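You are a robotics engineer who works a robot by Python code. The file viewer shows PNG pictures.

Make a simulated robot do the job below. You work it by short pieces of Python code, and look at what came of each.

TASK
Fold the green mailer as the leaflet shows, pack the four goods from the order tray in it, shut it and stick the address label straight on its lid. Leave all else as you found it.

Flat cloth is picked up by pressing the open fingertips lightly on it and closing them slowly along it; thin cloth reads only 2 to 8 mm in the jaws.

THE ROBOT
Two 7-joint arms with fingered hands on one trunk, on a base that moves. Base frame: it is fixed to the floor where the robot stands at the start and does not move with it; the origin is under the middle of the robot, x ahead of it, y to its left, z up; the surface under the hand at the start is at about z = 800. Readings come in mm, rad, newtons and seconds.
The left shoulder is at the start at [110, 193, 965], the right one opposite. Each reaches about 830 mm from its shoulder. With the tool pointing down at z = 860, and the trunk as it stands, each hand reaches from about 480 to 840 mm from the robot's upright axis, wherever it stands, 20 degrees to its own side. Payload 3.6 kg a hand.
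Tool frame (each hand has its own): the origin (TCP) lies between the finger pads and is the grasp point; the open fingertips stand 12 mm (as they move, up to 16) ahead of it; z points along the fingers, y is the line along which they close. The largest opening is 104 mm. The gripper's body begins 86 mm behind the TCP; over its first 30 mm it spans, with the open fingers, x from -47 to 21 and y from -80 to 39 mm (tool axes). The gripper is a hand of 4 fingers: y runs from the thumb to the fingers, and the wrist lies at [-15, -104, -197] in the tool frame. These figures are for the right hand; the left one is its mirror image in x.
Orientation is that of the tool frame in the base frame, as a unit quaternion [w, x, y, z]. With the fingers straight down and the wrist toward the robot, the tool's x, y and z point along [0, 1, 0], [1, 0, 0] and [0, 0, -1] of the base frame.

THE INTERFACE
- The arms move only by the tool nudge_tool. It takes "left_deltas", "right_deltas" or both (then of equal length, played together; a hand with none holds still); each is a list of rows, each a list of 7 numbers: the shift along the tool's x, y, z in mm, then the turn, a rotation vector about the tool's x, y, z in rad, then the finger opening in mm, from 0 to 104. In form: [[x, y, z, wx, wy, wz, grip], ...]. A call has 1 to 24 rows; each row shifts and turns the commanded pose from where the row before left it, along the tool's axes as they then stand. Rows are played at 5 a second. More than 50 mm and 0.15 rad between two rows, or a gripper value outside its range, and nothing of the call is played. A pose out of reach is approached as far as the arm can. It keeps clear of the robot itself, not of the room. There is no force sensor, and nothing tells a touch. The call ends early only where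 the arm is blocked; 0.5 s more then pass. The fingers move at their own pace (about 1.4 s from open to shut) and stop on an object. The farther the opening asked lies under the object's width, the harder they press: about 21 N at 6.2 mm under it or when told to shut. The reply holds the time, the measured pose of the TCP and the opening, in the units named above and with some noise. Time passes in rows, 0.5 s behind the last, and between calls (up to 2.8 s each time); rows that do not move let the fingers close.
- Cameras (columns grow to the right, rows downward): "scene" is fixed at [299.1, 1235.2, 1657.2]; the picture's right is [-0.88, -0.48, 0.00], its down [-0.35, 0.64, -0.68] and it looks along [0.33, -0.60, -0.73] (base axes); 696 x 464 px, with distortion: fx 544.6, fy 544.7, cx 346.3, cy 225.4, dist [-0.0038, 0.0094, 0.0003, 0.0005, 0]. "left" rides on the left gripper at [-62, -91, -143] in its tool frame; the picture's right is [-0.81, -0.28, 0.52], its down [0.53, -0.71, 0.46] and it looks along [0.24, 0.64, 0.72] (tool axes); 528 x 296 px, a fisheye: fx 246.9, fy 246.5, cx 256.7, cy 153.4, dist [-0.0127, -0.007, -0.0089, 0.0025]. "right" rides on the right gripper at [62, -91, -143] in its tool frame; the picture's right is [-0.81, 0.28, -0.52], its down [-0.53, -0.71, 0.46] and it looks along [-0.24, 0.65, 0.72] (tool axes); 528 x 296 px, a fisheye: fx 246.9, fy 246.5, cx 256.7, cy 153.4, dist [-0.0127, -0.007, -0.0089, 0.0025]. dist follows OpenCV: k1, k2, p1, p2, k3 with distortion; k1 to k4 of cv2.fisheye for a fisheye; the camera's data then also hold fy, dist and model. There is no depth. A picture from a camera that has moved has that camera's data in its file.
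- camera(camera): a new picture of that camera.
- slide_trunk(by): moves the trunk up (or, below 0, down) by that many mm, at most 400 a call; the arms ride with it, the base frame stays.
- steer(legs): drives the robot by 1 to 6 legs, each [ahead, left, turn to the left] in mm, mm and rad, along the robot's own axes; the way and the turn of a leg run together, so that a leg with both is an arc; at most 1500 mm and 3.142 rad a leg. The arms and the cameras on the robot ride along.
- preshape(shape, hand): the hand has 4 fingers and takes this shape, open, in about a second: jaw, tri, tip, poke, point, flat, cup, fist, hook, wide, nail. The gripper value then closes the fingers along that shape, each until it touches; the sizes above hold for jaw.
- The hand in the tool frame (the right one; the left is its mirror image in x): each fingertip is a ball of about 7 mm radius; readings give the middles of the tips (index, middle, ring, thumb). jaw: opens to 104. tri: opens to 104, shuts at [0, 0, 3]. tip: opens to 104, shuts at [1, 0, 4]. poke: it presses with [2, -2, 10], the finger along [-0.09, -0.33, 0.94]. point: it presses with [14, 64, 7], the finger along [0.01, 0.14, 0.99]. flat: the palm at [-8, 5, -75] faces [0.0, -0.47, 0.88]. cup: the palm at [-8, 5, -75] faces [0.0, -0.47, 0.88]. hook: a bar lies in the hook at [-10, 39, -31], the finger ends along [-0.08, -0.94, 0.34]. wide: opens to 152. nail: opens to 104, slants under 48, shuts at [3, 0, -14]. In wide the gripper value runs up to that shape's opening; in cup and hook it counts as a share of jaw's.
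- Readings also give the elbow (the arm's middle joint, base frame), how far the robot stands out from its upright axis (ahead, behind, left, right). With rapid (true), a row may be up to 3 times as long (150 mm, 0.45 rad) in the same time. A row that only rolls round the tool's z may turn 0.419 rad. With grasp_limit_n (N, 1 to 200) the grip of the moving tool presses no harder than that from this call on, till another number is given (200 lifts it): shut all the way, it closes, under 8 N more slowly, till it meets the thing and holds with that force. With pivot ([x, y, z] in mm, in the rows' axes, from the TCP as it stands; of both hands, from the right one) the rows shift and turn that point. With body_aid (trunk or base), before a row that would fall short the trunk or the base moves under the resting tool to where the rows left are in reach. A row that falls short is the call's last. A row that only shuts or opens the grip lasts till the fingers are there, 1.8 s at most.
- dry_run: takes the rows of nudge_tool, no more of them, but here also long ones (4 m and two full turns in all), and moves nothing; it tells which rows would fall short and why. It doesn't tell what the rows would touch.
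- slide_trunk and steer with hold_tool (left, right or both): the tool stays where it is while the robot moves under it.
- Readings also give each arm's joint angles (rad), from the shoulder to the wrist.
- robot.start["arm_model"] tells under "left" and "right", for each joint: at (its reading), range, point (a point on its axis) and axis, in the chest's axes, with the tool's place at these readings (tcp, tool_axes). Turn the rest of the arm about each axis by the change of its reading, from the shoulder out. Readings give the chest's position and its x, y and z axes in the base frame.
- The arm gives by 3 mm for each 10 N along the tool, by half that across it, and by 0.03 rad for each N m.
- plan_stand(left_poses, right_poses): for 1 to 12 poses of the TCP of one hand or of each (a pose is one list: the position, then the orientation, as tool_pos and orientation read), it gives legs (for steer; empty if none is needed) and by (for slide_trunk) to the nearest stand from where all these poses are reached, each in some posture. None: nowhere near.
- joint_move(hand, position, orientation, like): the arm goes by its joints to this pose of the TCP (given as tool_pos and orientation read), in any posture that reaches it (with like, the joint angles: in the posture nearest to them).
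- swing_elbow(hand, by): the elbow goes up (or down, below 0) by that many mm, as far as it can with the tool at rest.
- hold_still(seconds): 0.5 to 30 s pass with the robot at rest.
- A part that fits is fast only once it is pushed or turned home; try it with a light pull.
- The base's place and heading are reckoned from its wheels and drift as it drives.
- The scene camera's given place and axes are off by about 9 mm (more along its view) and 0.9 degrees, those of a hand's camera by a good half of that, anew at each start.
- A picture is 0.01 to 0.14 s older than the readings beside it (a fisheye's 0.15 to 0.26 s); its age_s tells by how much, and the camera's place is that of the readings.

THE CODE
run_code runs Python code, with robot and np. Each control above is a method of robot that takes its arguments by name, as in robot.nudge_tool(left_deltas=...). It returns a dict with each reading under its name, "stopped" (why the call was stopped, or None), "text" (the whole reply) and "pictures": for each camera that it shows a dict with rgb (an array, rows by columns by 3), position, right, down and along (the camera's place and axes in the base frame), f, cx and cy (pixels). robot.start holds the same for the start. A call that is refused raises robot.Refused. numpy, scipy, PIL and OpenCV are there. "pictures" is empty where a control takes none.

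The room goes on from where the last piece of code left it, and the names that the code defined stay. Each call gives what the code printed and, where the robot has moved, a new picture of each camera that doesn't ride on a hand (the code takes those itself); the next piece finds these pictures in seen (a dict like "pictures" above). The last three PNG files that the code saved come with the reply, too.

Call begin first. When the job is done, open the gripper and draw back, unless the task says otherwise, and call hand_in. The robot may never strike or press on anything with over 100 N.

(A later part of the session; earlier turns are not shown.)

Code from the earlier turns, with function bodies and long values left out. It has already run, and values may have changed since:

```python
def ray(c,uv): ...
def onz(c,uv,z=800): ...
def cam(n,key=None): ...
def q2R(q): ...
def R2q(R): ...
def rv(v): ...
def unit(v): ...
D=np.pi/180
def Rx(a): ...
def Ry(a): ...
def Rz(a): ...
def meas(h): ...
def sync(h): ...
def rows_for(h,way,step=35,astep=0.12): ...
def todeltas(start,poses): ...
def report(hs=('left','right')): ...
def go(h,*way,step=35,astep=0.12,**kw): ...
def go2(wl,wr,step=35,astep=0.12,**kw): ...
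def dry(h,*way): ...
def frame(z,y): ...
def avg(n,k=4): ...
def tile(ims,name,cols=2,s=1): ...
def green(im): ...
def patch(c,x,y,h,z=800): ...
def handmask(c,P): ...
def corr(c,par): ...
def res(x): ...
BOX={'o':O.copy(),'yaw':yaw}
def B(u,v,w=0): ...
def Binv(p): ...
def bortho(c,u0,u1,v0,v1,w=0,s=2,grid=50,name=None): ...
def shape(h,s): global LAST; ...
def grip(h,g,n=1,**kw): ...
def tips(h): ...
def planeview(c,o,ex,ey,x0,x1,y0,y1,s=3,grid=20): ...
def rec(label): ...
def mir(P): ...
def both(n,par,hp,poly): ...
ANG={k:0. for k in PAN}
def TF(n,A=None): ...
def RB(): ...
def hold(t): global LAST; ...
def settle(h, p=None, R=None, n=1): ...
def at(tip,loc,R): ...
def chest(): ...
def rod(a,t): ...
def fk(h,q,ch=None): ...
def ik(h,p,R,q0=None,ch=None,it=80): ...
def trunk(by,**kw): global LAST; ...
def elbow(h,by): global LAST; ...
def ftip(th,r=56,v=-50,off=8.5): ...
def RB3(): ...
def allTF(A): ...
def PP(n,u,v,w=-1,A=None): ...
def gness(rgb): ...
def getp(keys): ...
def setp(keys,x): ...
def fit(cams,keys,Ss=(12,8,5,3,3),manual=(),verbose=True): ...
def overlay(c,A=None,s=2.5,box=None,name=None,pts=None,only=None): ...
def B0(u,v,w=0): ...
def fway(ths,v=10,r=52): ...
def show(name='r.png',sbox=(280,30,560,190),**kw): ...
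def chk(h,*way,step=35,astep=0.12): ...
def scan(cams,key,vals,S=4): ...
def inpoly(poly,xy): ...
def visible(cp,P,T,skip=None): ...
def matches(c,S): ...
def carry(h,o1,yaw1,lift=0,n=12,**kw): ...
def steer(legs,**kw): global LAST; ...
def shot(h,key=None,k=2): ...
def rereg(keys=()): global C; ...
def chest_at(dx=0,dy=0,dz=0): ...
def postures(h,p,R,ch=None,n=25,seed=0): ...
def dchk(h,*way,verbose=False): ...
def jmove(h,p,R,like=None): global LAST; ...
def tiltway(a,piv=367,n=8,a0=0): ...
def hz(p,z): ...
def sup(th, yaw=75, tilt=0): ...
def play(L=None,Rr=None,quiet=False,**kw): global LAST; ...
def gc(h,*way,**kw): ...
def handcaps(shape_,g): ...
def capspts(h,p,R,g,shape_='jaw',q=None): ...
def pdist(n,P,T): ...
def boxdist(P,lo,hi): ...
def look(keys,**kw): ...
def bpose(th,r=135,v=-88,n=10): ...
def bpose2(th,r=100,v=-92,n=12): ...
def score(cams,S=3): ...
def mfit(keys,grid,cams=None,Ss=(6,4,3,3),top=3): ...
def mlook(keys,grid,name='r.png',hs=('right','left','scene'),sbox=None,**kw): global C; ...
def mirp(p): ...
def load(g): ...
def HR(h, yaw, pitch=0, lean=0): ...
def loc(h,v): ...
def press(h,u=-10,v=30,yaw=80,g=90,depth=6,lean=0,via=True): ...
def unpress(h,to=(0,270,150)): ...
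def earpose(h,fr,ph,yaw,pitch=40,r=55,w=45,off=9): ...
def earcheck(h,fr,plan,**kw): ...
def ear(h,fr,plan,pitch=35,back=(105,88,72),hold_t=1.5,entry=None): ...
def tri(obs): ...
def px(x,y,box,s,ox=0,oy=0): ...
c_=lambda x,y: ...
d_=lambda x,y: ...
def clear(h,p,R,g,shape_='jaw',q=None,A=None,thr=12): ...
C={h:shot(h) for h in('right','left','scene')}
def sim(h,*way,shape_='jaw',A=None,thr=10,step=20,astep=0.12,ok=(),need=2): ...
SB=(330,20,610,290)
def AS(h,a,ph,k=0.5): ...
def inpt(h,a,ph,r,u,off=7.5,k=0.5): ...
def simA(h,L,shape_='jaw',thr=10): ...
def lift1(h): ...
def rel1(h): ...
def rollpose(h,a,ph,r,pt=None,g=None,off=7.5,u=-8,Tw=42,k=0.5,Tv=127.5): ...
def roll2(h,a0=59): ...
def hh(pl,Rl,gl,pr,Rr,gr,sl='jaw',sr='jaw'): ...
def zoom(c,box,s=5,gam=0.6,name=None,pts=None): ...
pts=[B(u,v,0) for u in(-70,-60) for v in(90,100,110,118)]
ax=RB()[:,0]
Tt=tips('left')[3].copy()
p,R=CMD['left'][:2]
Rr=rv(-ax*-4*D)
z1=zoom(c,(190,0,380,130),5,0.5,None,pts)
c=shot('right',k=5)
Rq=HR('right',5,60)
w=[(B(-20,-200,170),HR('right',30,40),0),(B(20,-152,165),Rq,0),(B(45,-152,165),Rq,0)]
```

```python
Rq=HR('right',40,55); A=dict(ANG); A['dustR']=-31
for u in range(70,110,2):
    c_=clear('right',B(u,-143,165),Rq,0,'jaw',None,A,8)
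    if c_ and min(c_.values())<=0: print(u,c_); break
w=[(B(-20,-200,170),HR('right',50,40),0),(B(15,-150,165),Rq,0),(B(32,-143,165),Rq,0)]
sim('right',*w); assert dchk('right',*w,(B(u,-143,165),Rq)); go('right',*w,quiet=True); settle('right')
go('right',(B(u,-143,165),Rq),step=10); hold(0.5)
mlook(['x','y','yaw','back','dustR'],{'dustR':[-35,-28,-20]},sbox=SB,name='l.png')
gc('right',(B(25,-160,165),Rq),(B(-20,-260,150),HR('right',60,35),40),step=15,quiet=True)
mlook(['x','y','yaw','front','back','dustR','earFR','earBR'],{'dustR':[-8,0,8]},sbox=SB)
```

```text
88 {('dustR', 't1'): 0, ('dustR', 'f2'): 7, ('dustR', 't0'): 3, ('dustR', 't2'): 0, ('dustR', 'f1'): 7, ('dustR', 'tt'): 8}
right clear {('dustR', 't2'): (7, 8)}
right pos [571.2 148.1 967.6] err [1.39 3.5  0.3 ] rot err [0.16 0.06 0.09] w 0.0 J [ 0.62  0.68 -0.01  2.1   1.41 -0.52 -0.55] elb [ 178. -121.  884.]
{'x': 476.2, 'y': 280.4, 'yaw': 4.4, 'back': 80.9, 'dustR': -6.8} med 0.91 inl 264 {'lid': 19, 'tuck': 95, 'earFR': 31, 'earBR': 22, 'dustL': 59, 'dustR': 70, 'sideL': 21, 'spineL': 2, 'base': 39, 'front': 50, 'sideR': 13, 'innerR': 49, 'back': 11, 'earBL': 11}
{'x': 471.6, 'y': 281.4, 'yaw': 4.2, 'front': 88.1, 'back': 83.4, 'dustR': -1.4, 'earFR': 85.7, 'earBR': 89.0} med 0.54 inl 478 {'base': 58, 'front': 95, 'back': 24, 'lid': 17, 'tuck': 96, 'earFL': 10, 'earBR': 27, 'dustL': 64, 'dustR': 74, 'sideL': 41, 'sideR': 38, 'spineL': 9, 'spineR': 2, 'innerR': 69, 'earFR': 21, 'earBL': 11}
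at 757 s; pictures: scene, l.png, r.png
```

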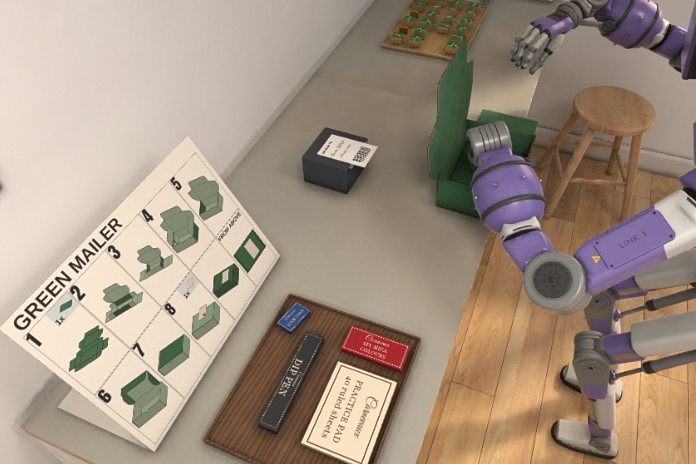

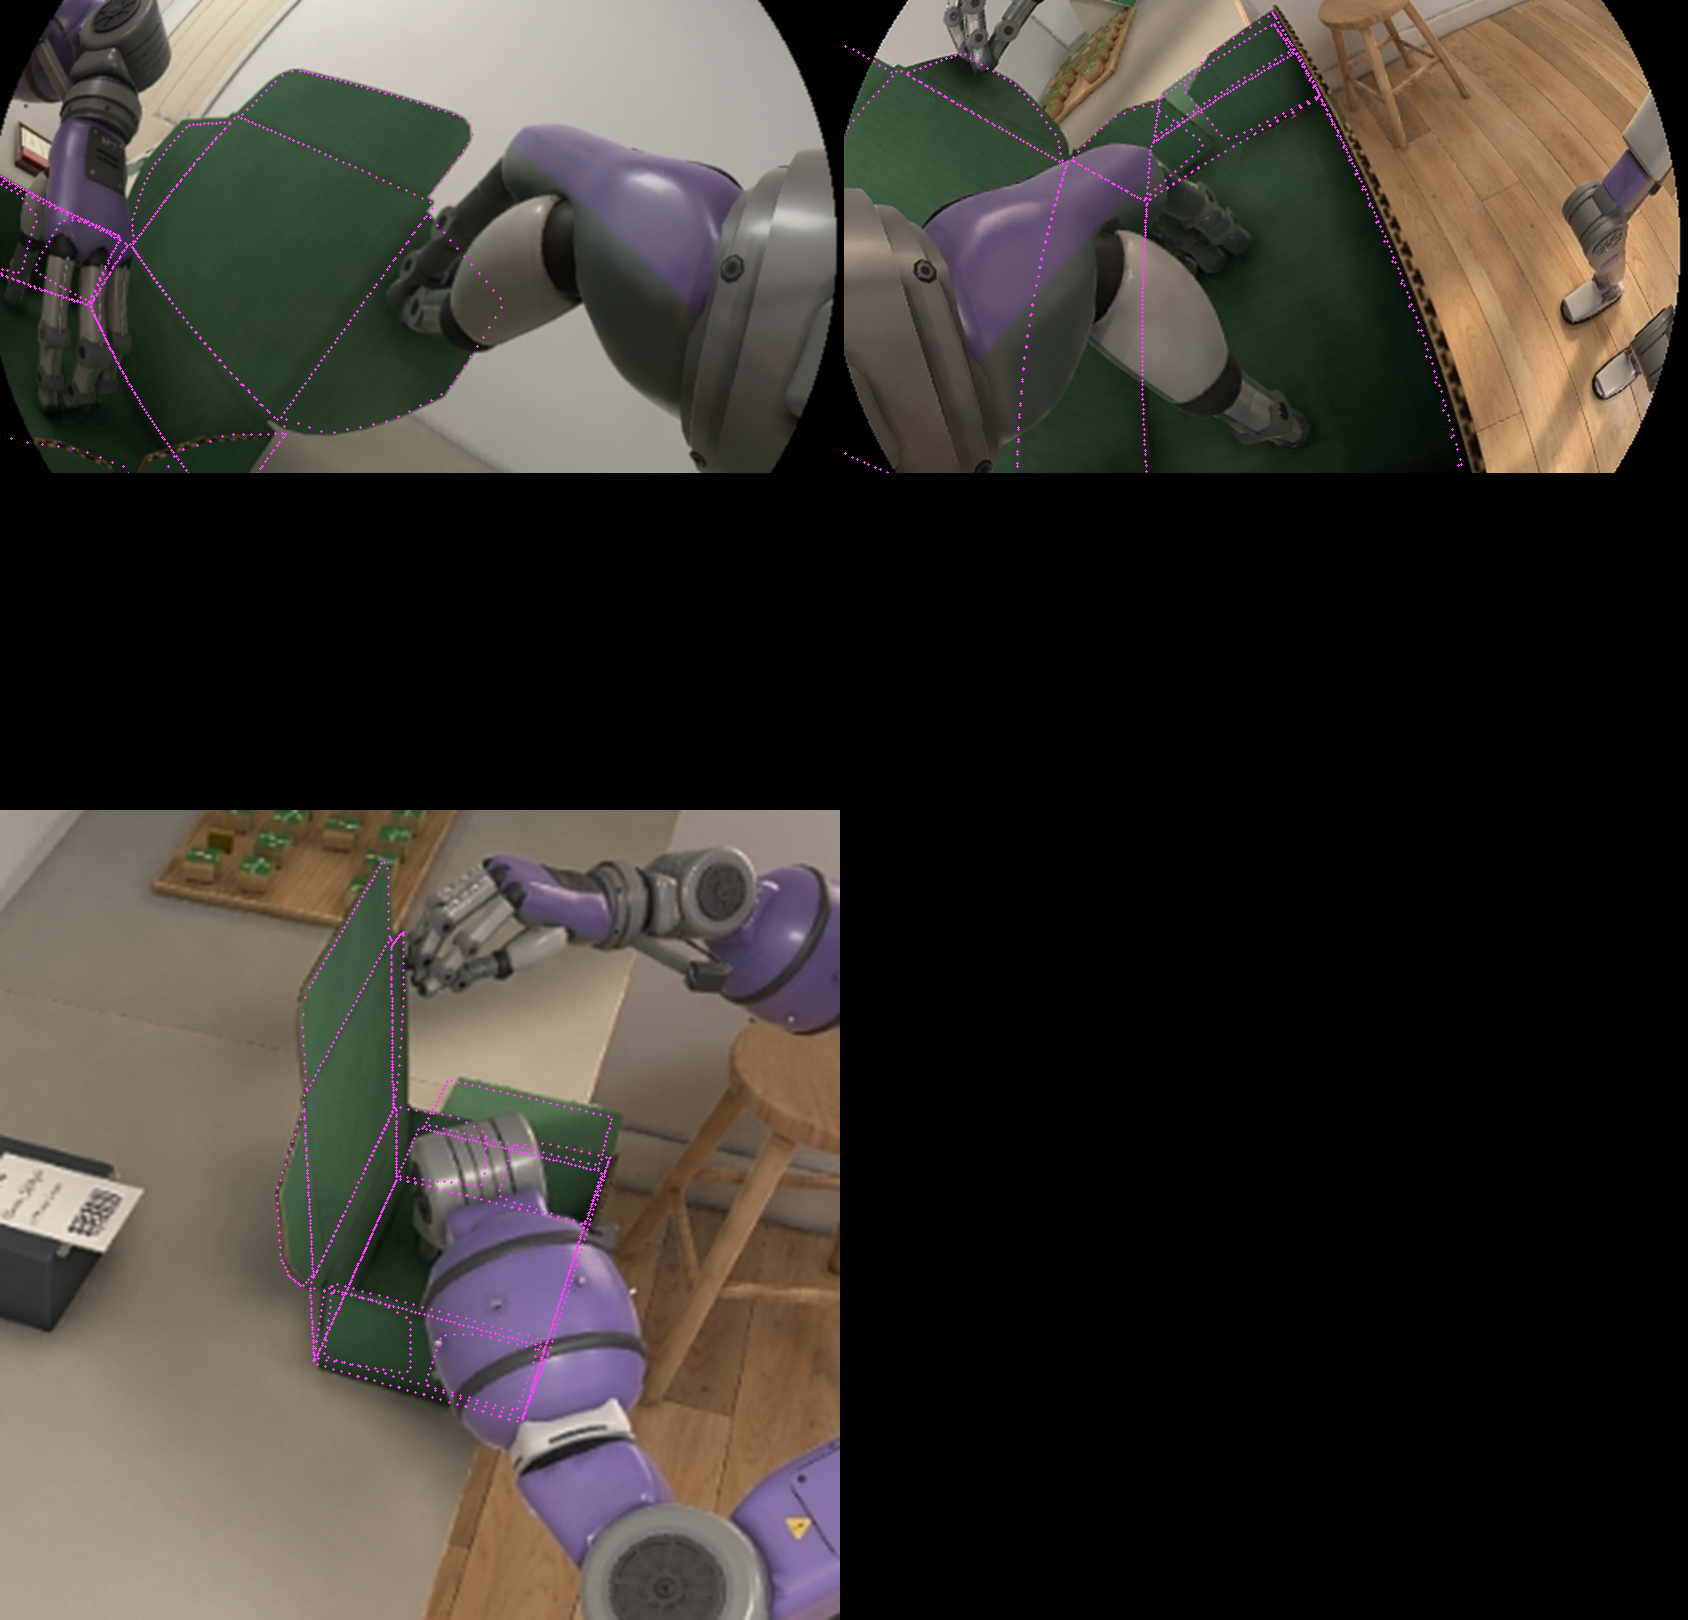

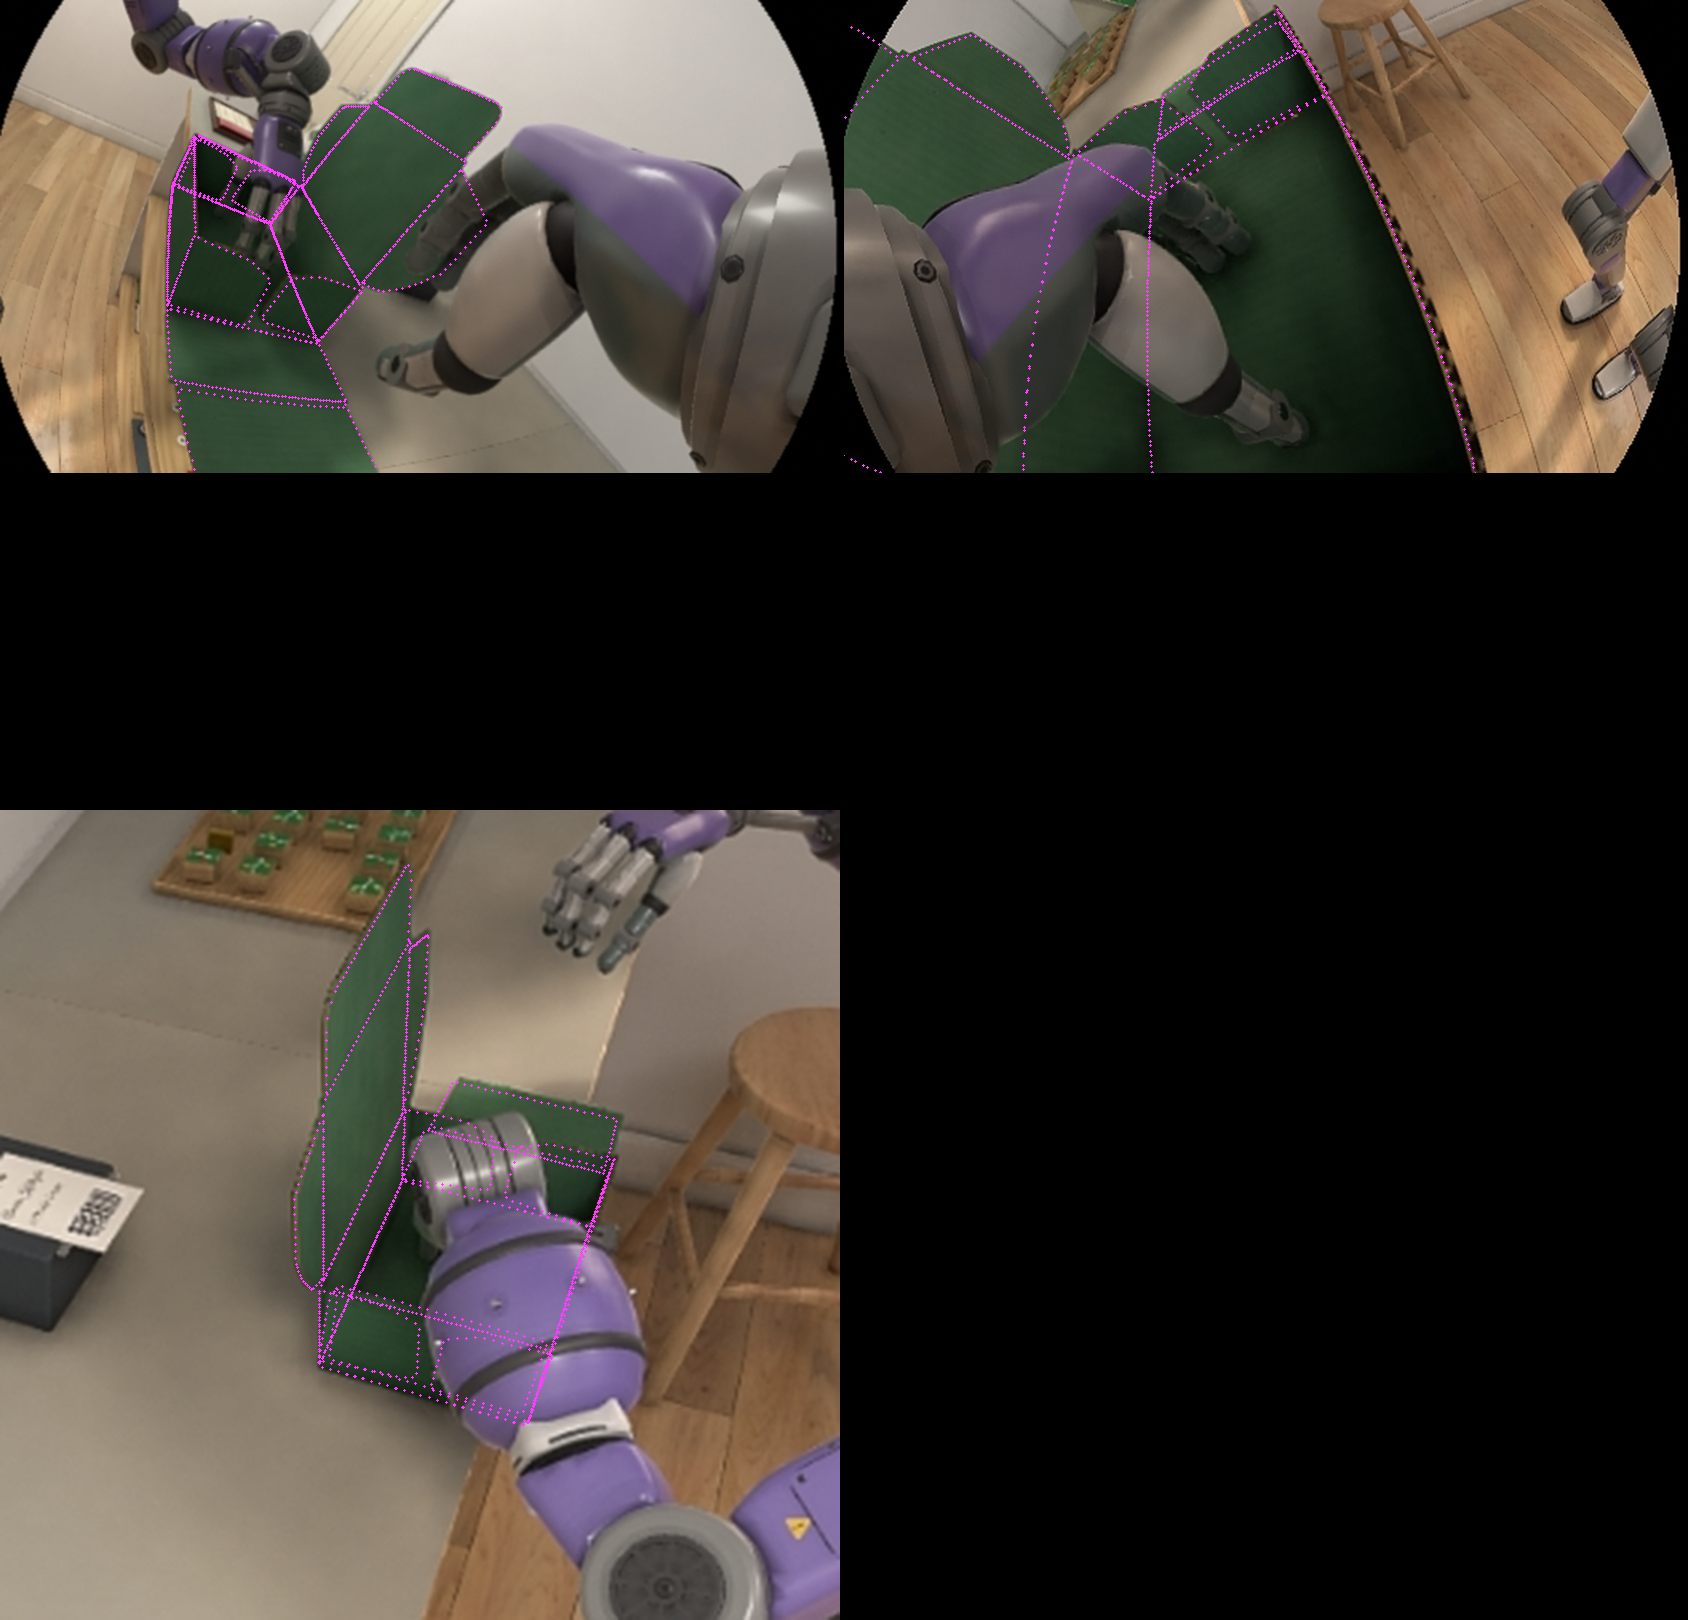

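```python
ANG.update(earFR=88,sideR=0)
L1=lift1('right'); simA('right',L1[:3]+L1[-3:])
p0,R0=L1[0][:2]; dz=R0[:,2].copy(); dz[2]=0; dz=unit(dz)
w0=[(p0-dz*70+[0,0,90],R0,40),(p0-dz*60,R0),(p0-dz*35,R0)]
sim('right',*w0); assert dchk('right',*w0,*[l[:2] for l in L1],verbose=True)
go('right',*w0,step=25,quiet=True); settle('right'); print(Binv(tips('right'))[3])
go('right',L1[0][:2],step=12,quiet=True); print(Binv(tips('right'))[3])
go('right',*[l[:2] for l in L1[1:7]],step=12,astep=0.08)
ANG.update(sideR=44,spineR=4,innerR=14)
mlook(['x','y','yaw','sideR','innerR'],{'sideR':[0,36,42,48],'innerR':[0,12,24]},sbox=SB)
```

```text
0 [ -59. -248.    9.] g 40 ik 0.0 {('innerR', 'tt'): 6, ('innerR', 'th'): 6}
1 [ -59. -248.   16.] g 40 ik 0.1 {('innerR', 'tt'): -1, ('innerR', 'th'): 0}
2 [ -59. -248.   32.] g 40 ik 0.0 {('innerR', 'tt'): -1, ('innerR', 'th'): 2}
3 [ -28. -102.  143.] g 40 ik 0.0 {('innerR', 'tt'): -1}
4 [-26. -76. 142.] g 40 ik 0.0 {('innerR', 'tt'): -1}
5 [-26. -65. 138.] g 40 ik 0.0 {('innerR', 'tt'): -1}
right clear {}
right 23 rows: every row is in reach
[ -84.04 -283.55  -18.08]
[ -67.25 -251.39  -18.77]
right pos [444.5  94.4 917.5] err [-4.23  3.27 -1.83] rot err [0.02 0.28 0.01] w 39.5 J [ 0.42  0.85  0.28  2.12  1.88 -1.16 -0.87] elb [ 137. -172.  922.]
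{'x': 472.1, 'y': 280.8, 'yaw': 4.2, 'sideR': 43.1, 'innerR': 13.4} med 0.59 inl 475 {'base': 75, 'front': 101, 'lid': 15, 'tuck': 88, 'earFL': 11, 'earFR': 32, 'earBR': 14, 'dustL': 58, 'sideL': 41, 'sideR': 24, 'spineL': 10, 'spineR': 13, 'innerR': 93, 'dustR': 60, 'back': 12, 'earBL': 12}
at 764 s; pictures: scene, r.png
```

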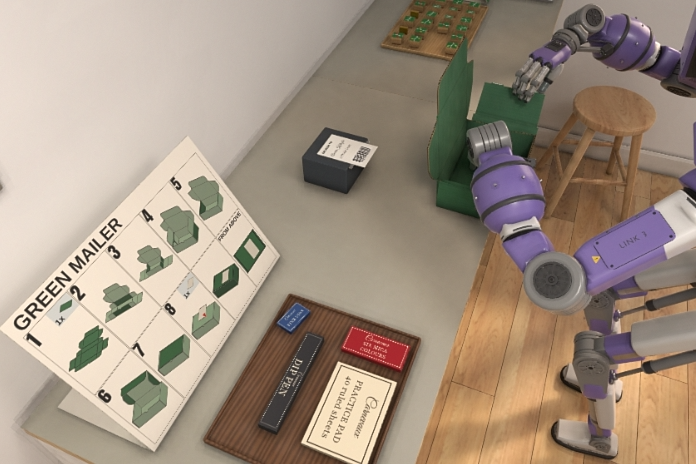

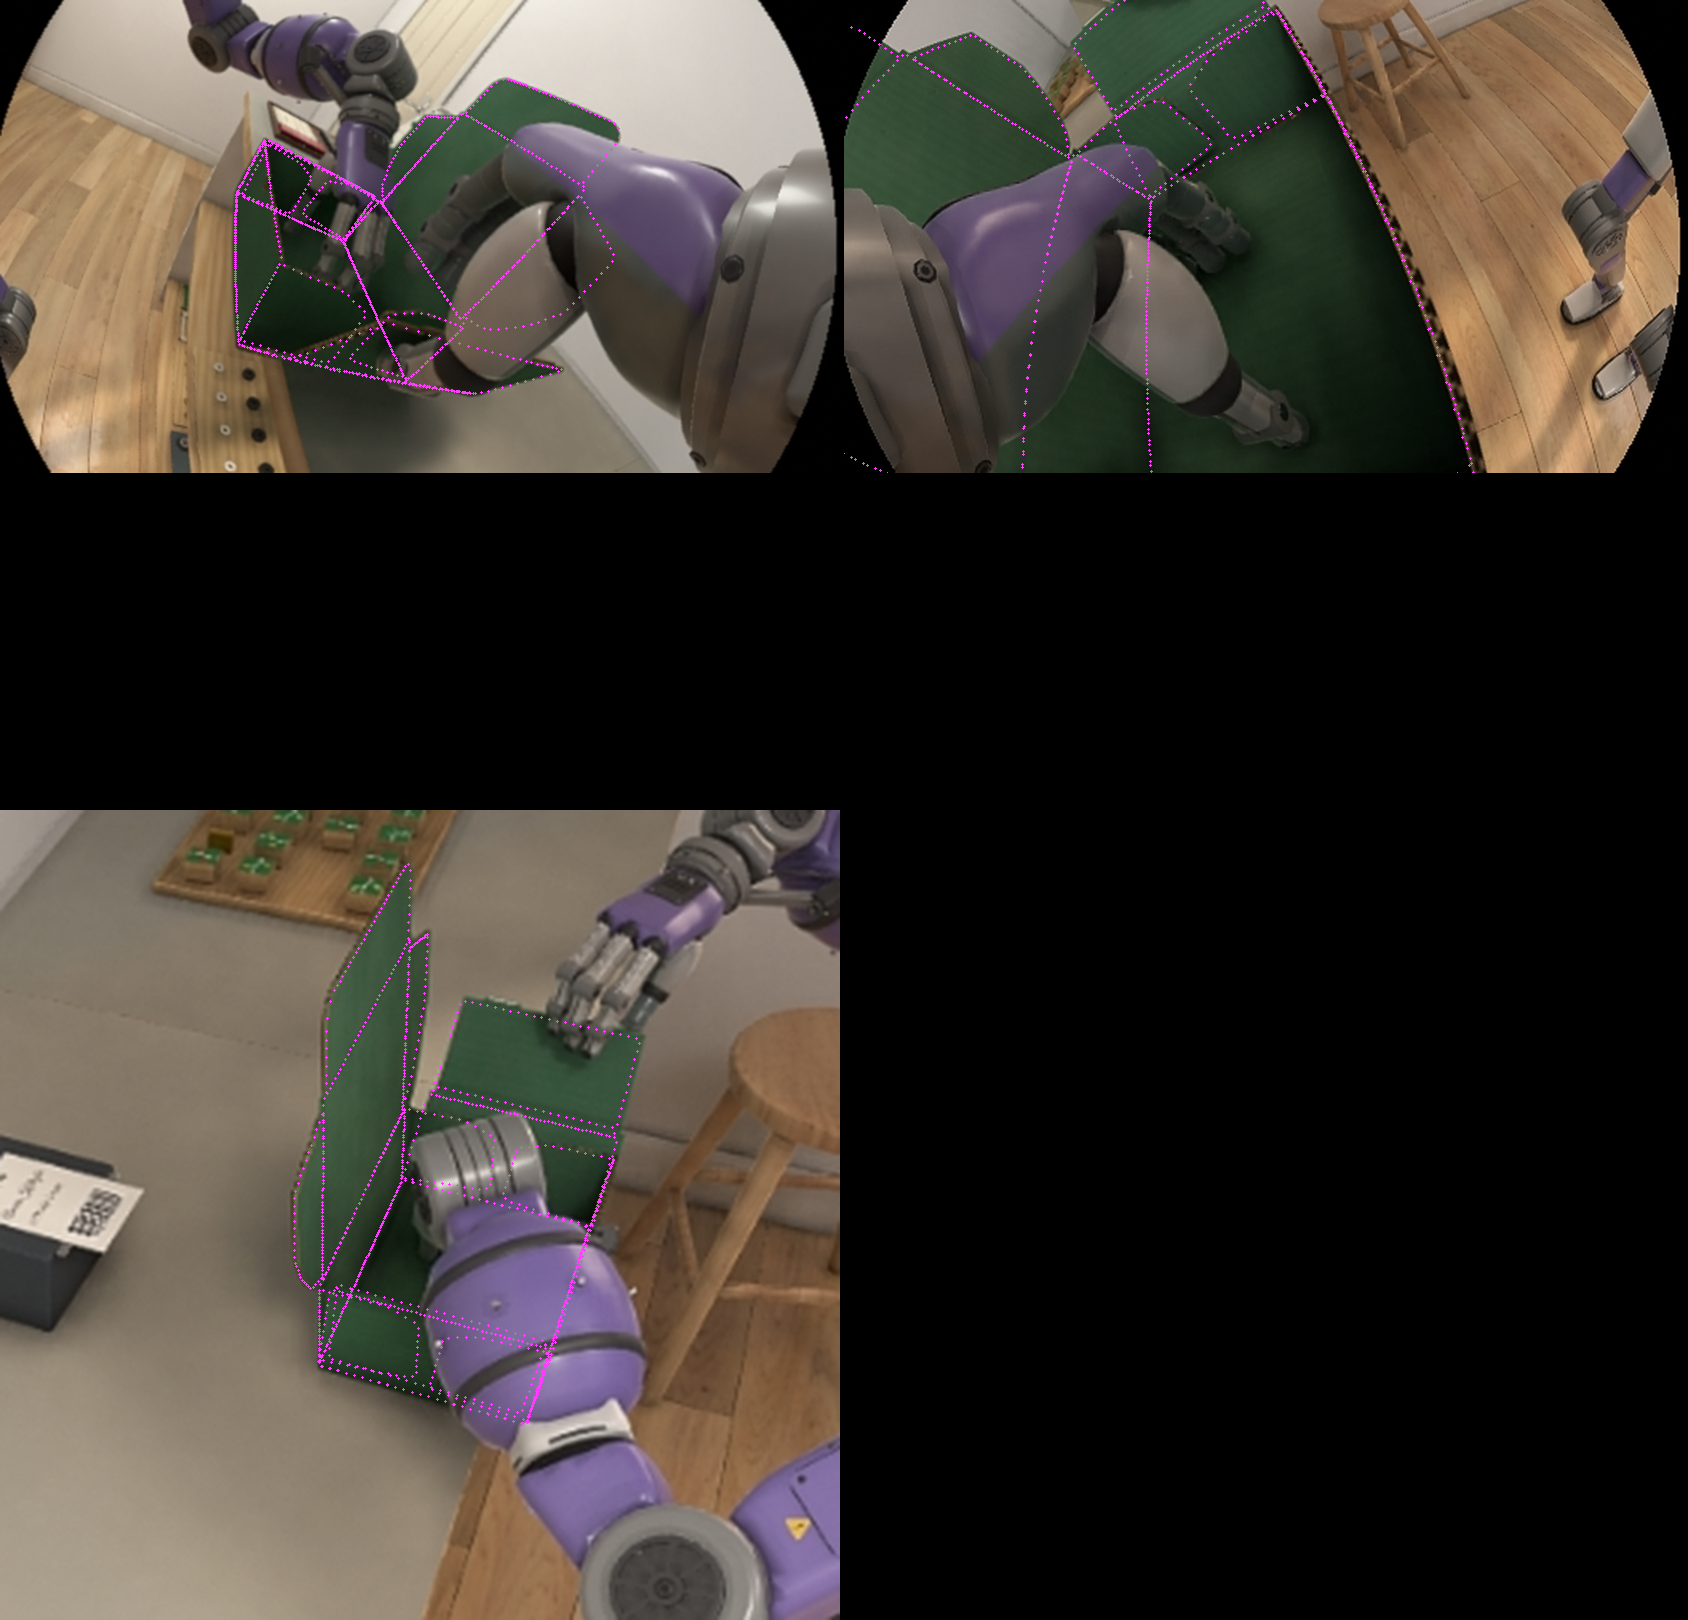

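```python
L1=lift1('right')
go('right',*[l[:2] for l in L1[7:]],step=12,astep=0.08)
ANG.update(sideR=90,spineR=10,innerR=22)
mlook(['x','y','yaw','sideR','innerR'],{'sideR':[80,85,90],'innerR':[10,22,34]},sbox=SB,name='l.png')
gc('right',*rel1('right'),step=12,astep=0.08)
gc('right',(B(-25,-250,185),HR('right',80,35),104),quiet=True)
ANG.update(sideR=60,spineR=0,innerR=2)
mlook(['x','y','yaw','sideR','innerR','front','back'],{'sideR':[55,62,70],'innerR':[0,8]},sbox=SB)
```

```text
right pos [447.1 216.4 937.6] err [-4.19  2.04 -2.36] rot err [-0.15  0.02 -0.42] w 39.8 J [ 1.18  0.78 -0.45  2.15  1.55 -1.33 -0.41] elb [ 290. -125.  951.]
{'x': 473.7, 'y': 278.7, 'yaw': 4.5, 'sideR': 92.6, 'innerR': 25.2} med 0.76 inl 331 {'base': 68, 'front': 135, 'tuck': 66, 'earFL': 7, 'earFR': 23, 'sideL': 42, 'sideR': 36, 'spineL': 12, 'spineR': 5, 'lid': 12, 'earBR': 2, 'dustR': 39, 'innerR': 36, 'back': 12, 'earBL': 11, 'dustL': 30}
right pos [463.2  73.1 965.3] err [-0.68  1.88 -1.54] rot err [-0.04  0.47 -0.17] w 40.0 J [ 0.81  1.02  0.04  1.91  2.08 -1.37 -0.93] elb [ 204. -189.  973.]
{'x': 475.1, 'y': 279.3, 'yaw': 4.2, 'sideR': 60.4, 'innerR': 3.7, 'front': 87.0, 'back': 84.1} med 0.69 inl 445 {'base': 92, 'front': 131, 'lid': 16, 'tuck': 61, 'earFL': 11, 'earFR': 21, 'earBL': 12, 'dustL': 64, 'sideL': 42, 'sideR': 50, 'spineL': 8, 'innerL': 1, 'innerR': 81, 'earBR': 6, 'dustR': 59, 'spineR': 3, 'back': 12}
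at 776 s; pictures: scene, l.png, r.png
```

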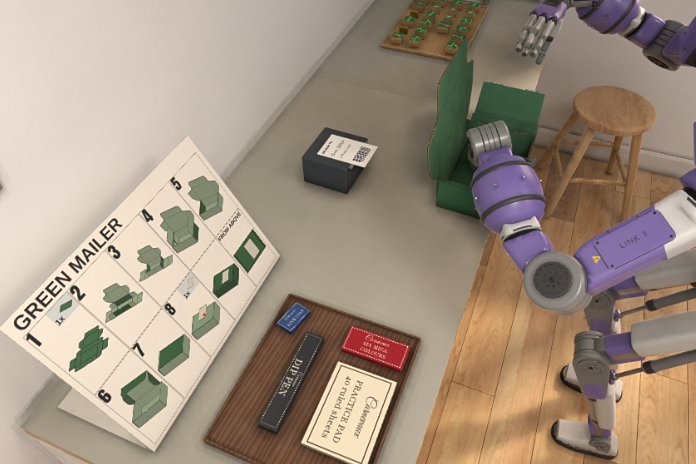

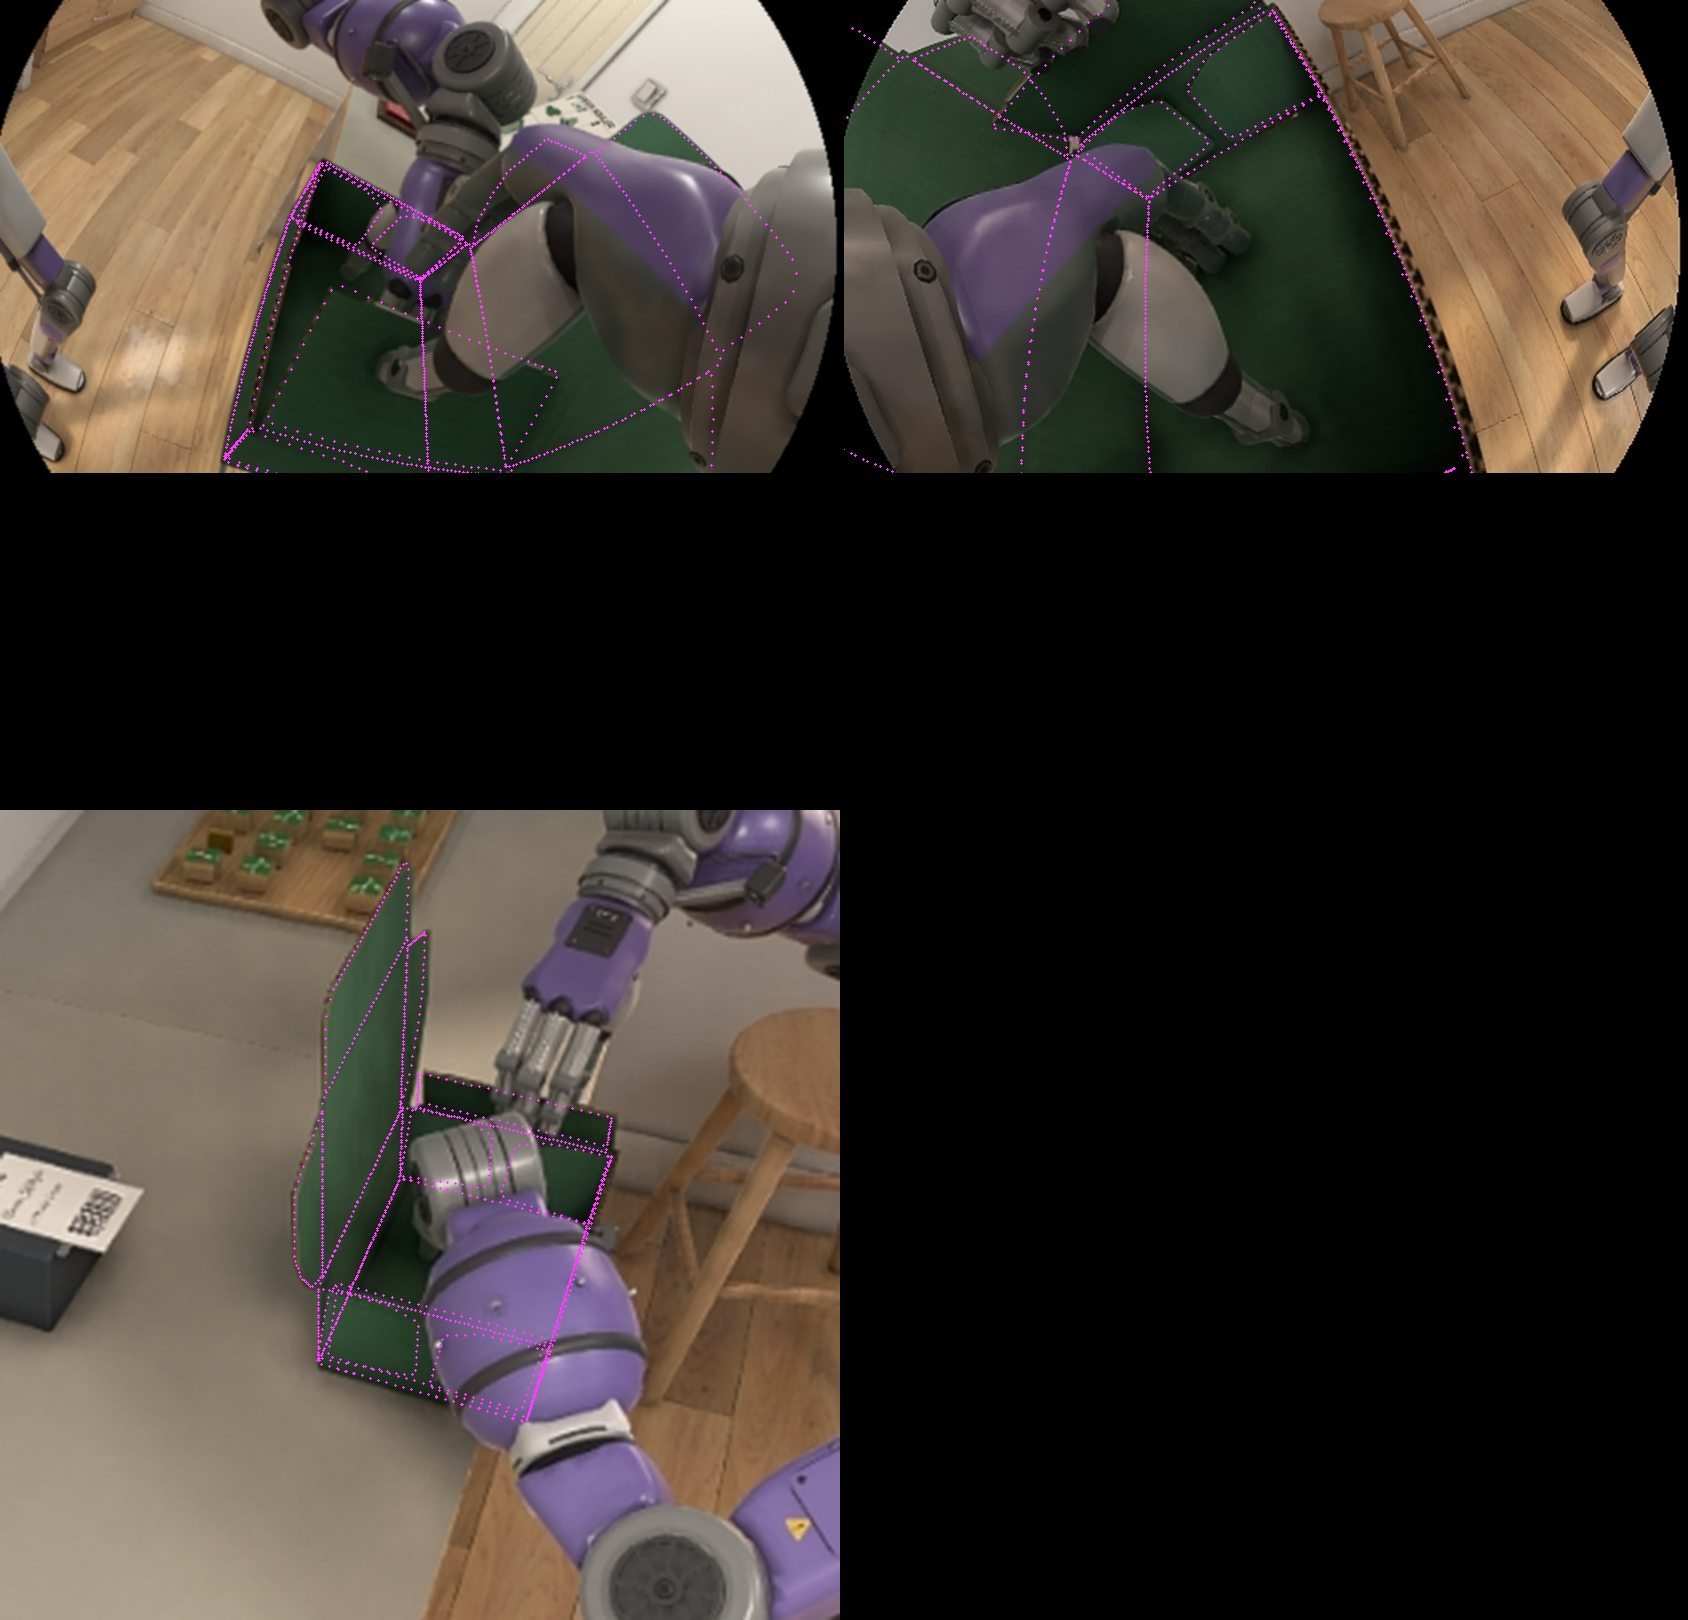

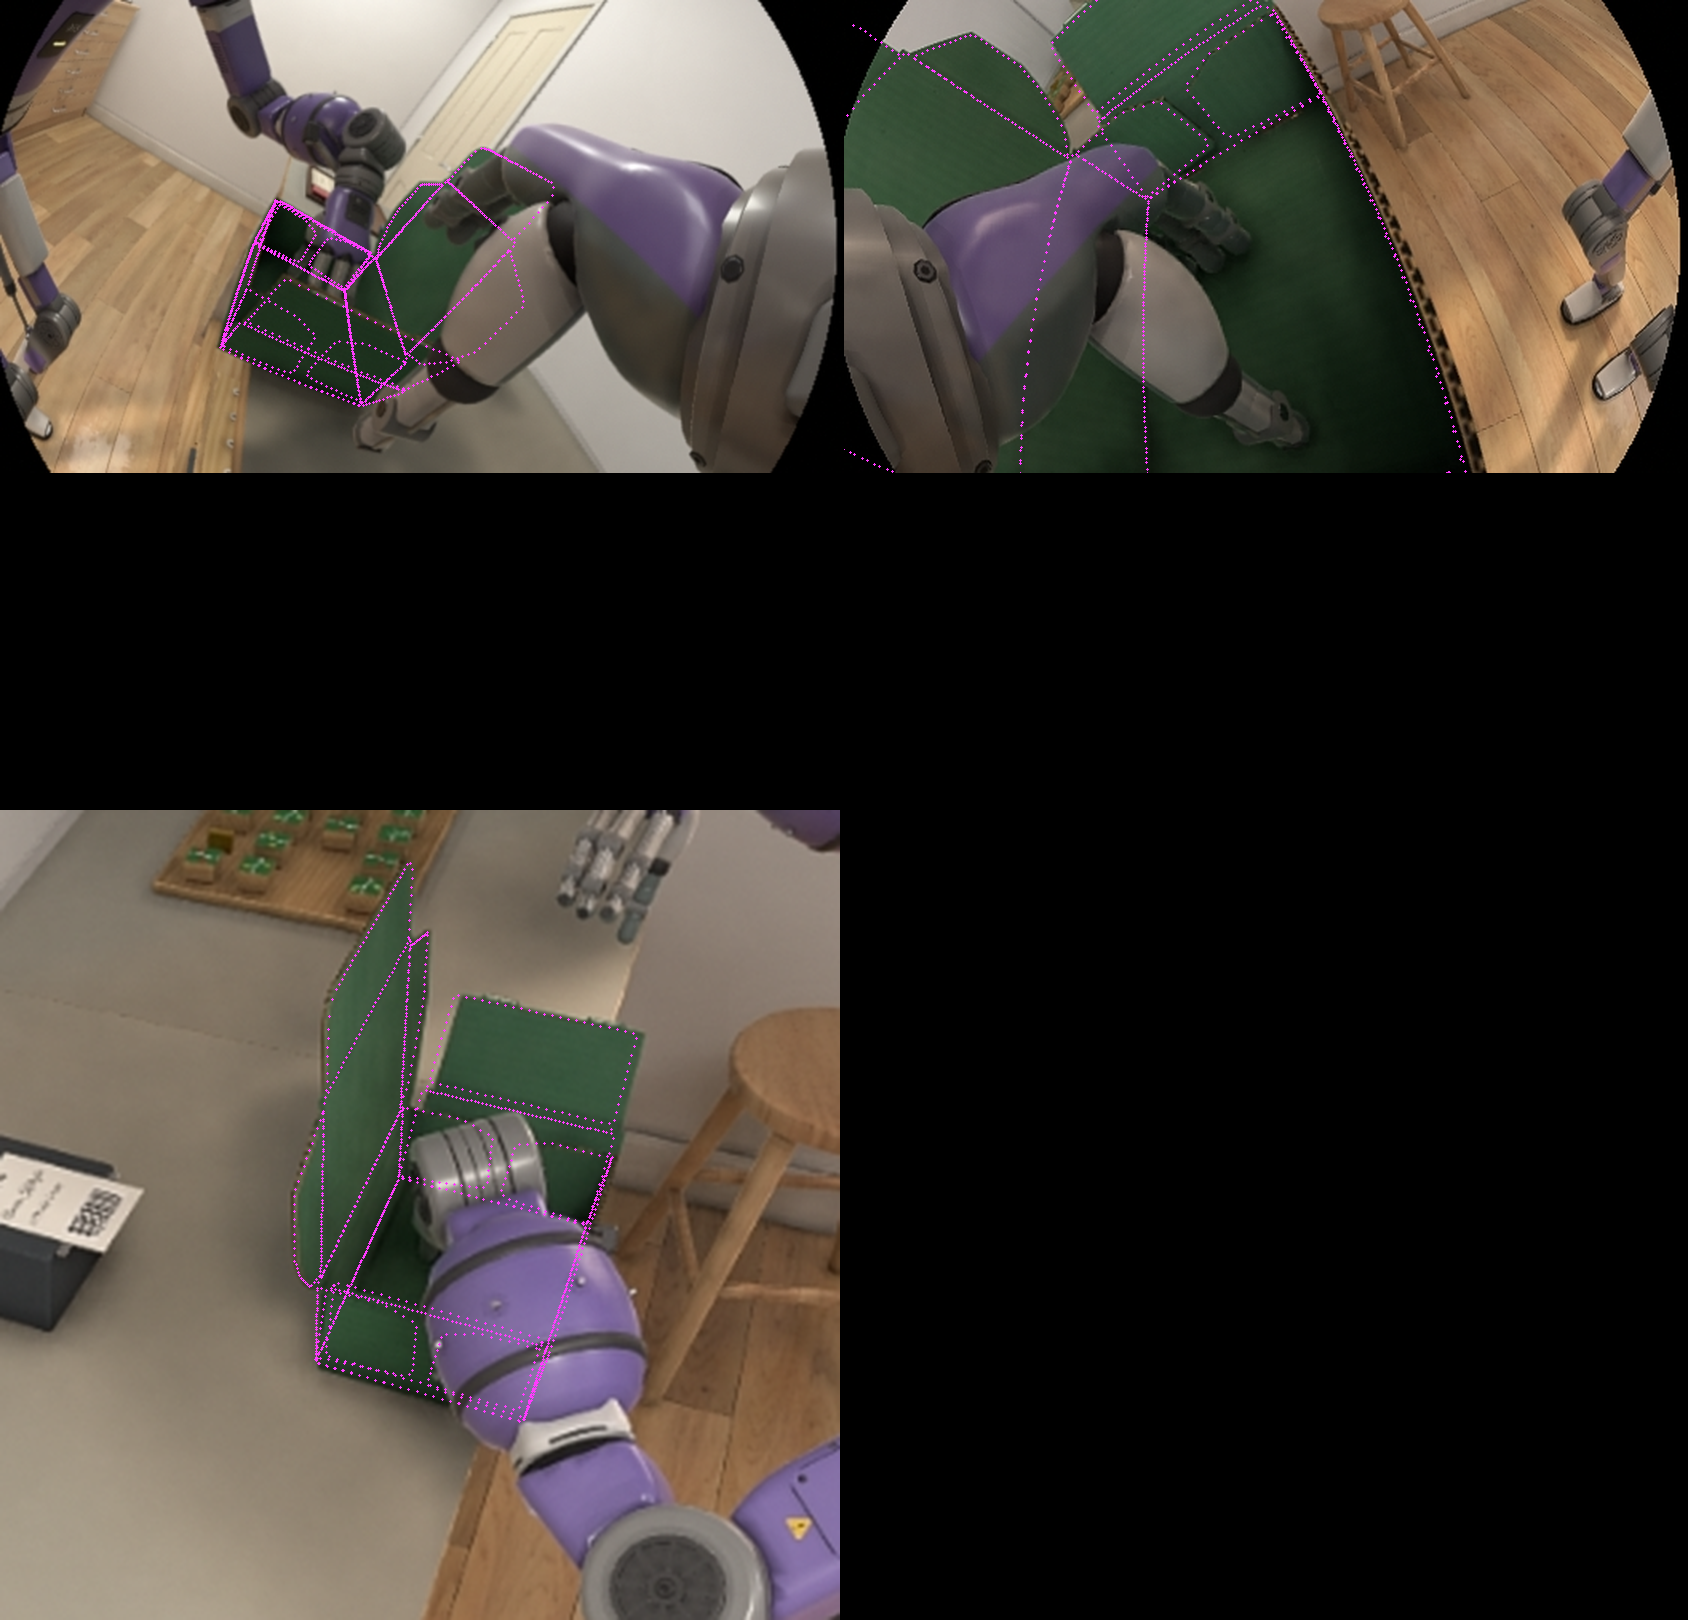

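```python
BOX['o'][:2]=[472.5,280.3]; ANG.update(earFR=90,back=83.5)
L2=roll2('right',60); pl_,Rl_=meas('left')
print([hh(pl_,Rl_,90,*l[:3])[0] for l in L2]); print([min([v for k,v in clear('left',pl_,Rl_,90,'jaw',None,l[3],40).items() if k[0]=='innerR']+[40]) for l in L2[10:]])
p0,R0=L2[0][:2]
w0=[(B(-8,-300,150),R0,104),(p0-RB()[:,1]*35+[0,0,5],R0,104),(p0,R0,104)]
sim('right',*w0); assert dchk('right',*w0,*[l[:3] for l in L2[1::2]],verbose=True)
go('right',*w0,step=25,quiet=True); settle('right')
go('right',*[l[:3] for l in L2[1:15]],step=13,astep=0.15); print(Binv(tips('right')))
ANG.update(sideR=90,spineR=51,innerR=51); look([],fitit=False,name='l.png',sbox=SB)
go('right',*[(l[0]+[0,0,min(5,i*1.0)],l[1],l[2]) for i,l in enumerate(L2[15:])],step=13,astep=0.2); print(Binv(tips('right')))
ANG.update(spineR=88,innerR=85); look([],fitit=False,sbox=SB)
```

```text
[174, 166, 154, 139, 122, 107, 92, 80, 69, 59, 50, 43, 38, 33, 27, 24, 23, 23, 26, 31, 36, 41, 46]
[39, 30, 24, 18, 13, 13, 19, 25, 34, 40, 40, 40, 40]
right clear {}
right 20 rows: every row is in reach
right pos [470.3 188.7 866. ] err [-1.16  3.34  1.39] rot err [ 0.26 -0.02  0.02] w 67.0 J [ 0.96  0.7  -0.32  1.82  1.78 -1.36 -1.02] elb [ 254. -112.  913.]
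[[ -15.34  -53.98   77.74]
 [   2.06  -49.35   79.45]
 [  18.16  -56.44   81.45]
 [  -9.6  -122.23   45.44]]
right pos [470.2 171.1 842.8] err [-2.61  4.    1.94] rot err [0.34 0.01 0.03] w 39.1 J [ 1.16  0.73 -0.56  1.91  1.46 -1.51 -0.75] elb [ 289. -112.  939.]
[[ -16.72  -79.42   36.57]
 [   0.68  -78.8    35.98]
 [  16.68  -80.62   40.57]
 [ -11.3  -128.63   38.58]]
at 790 s; pictures: scene, l.png, r.png
```

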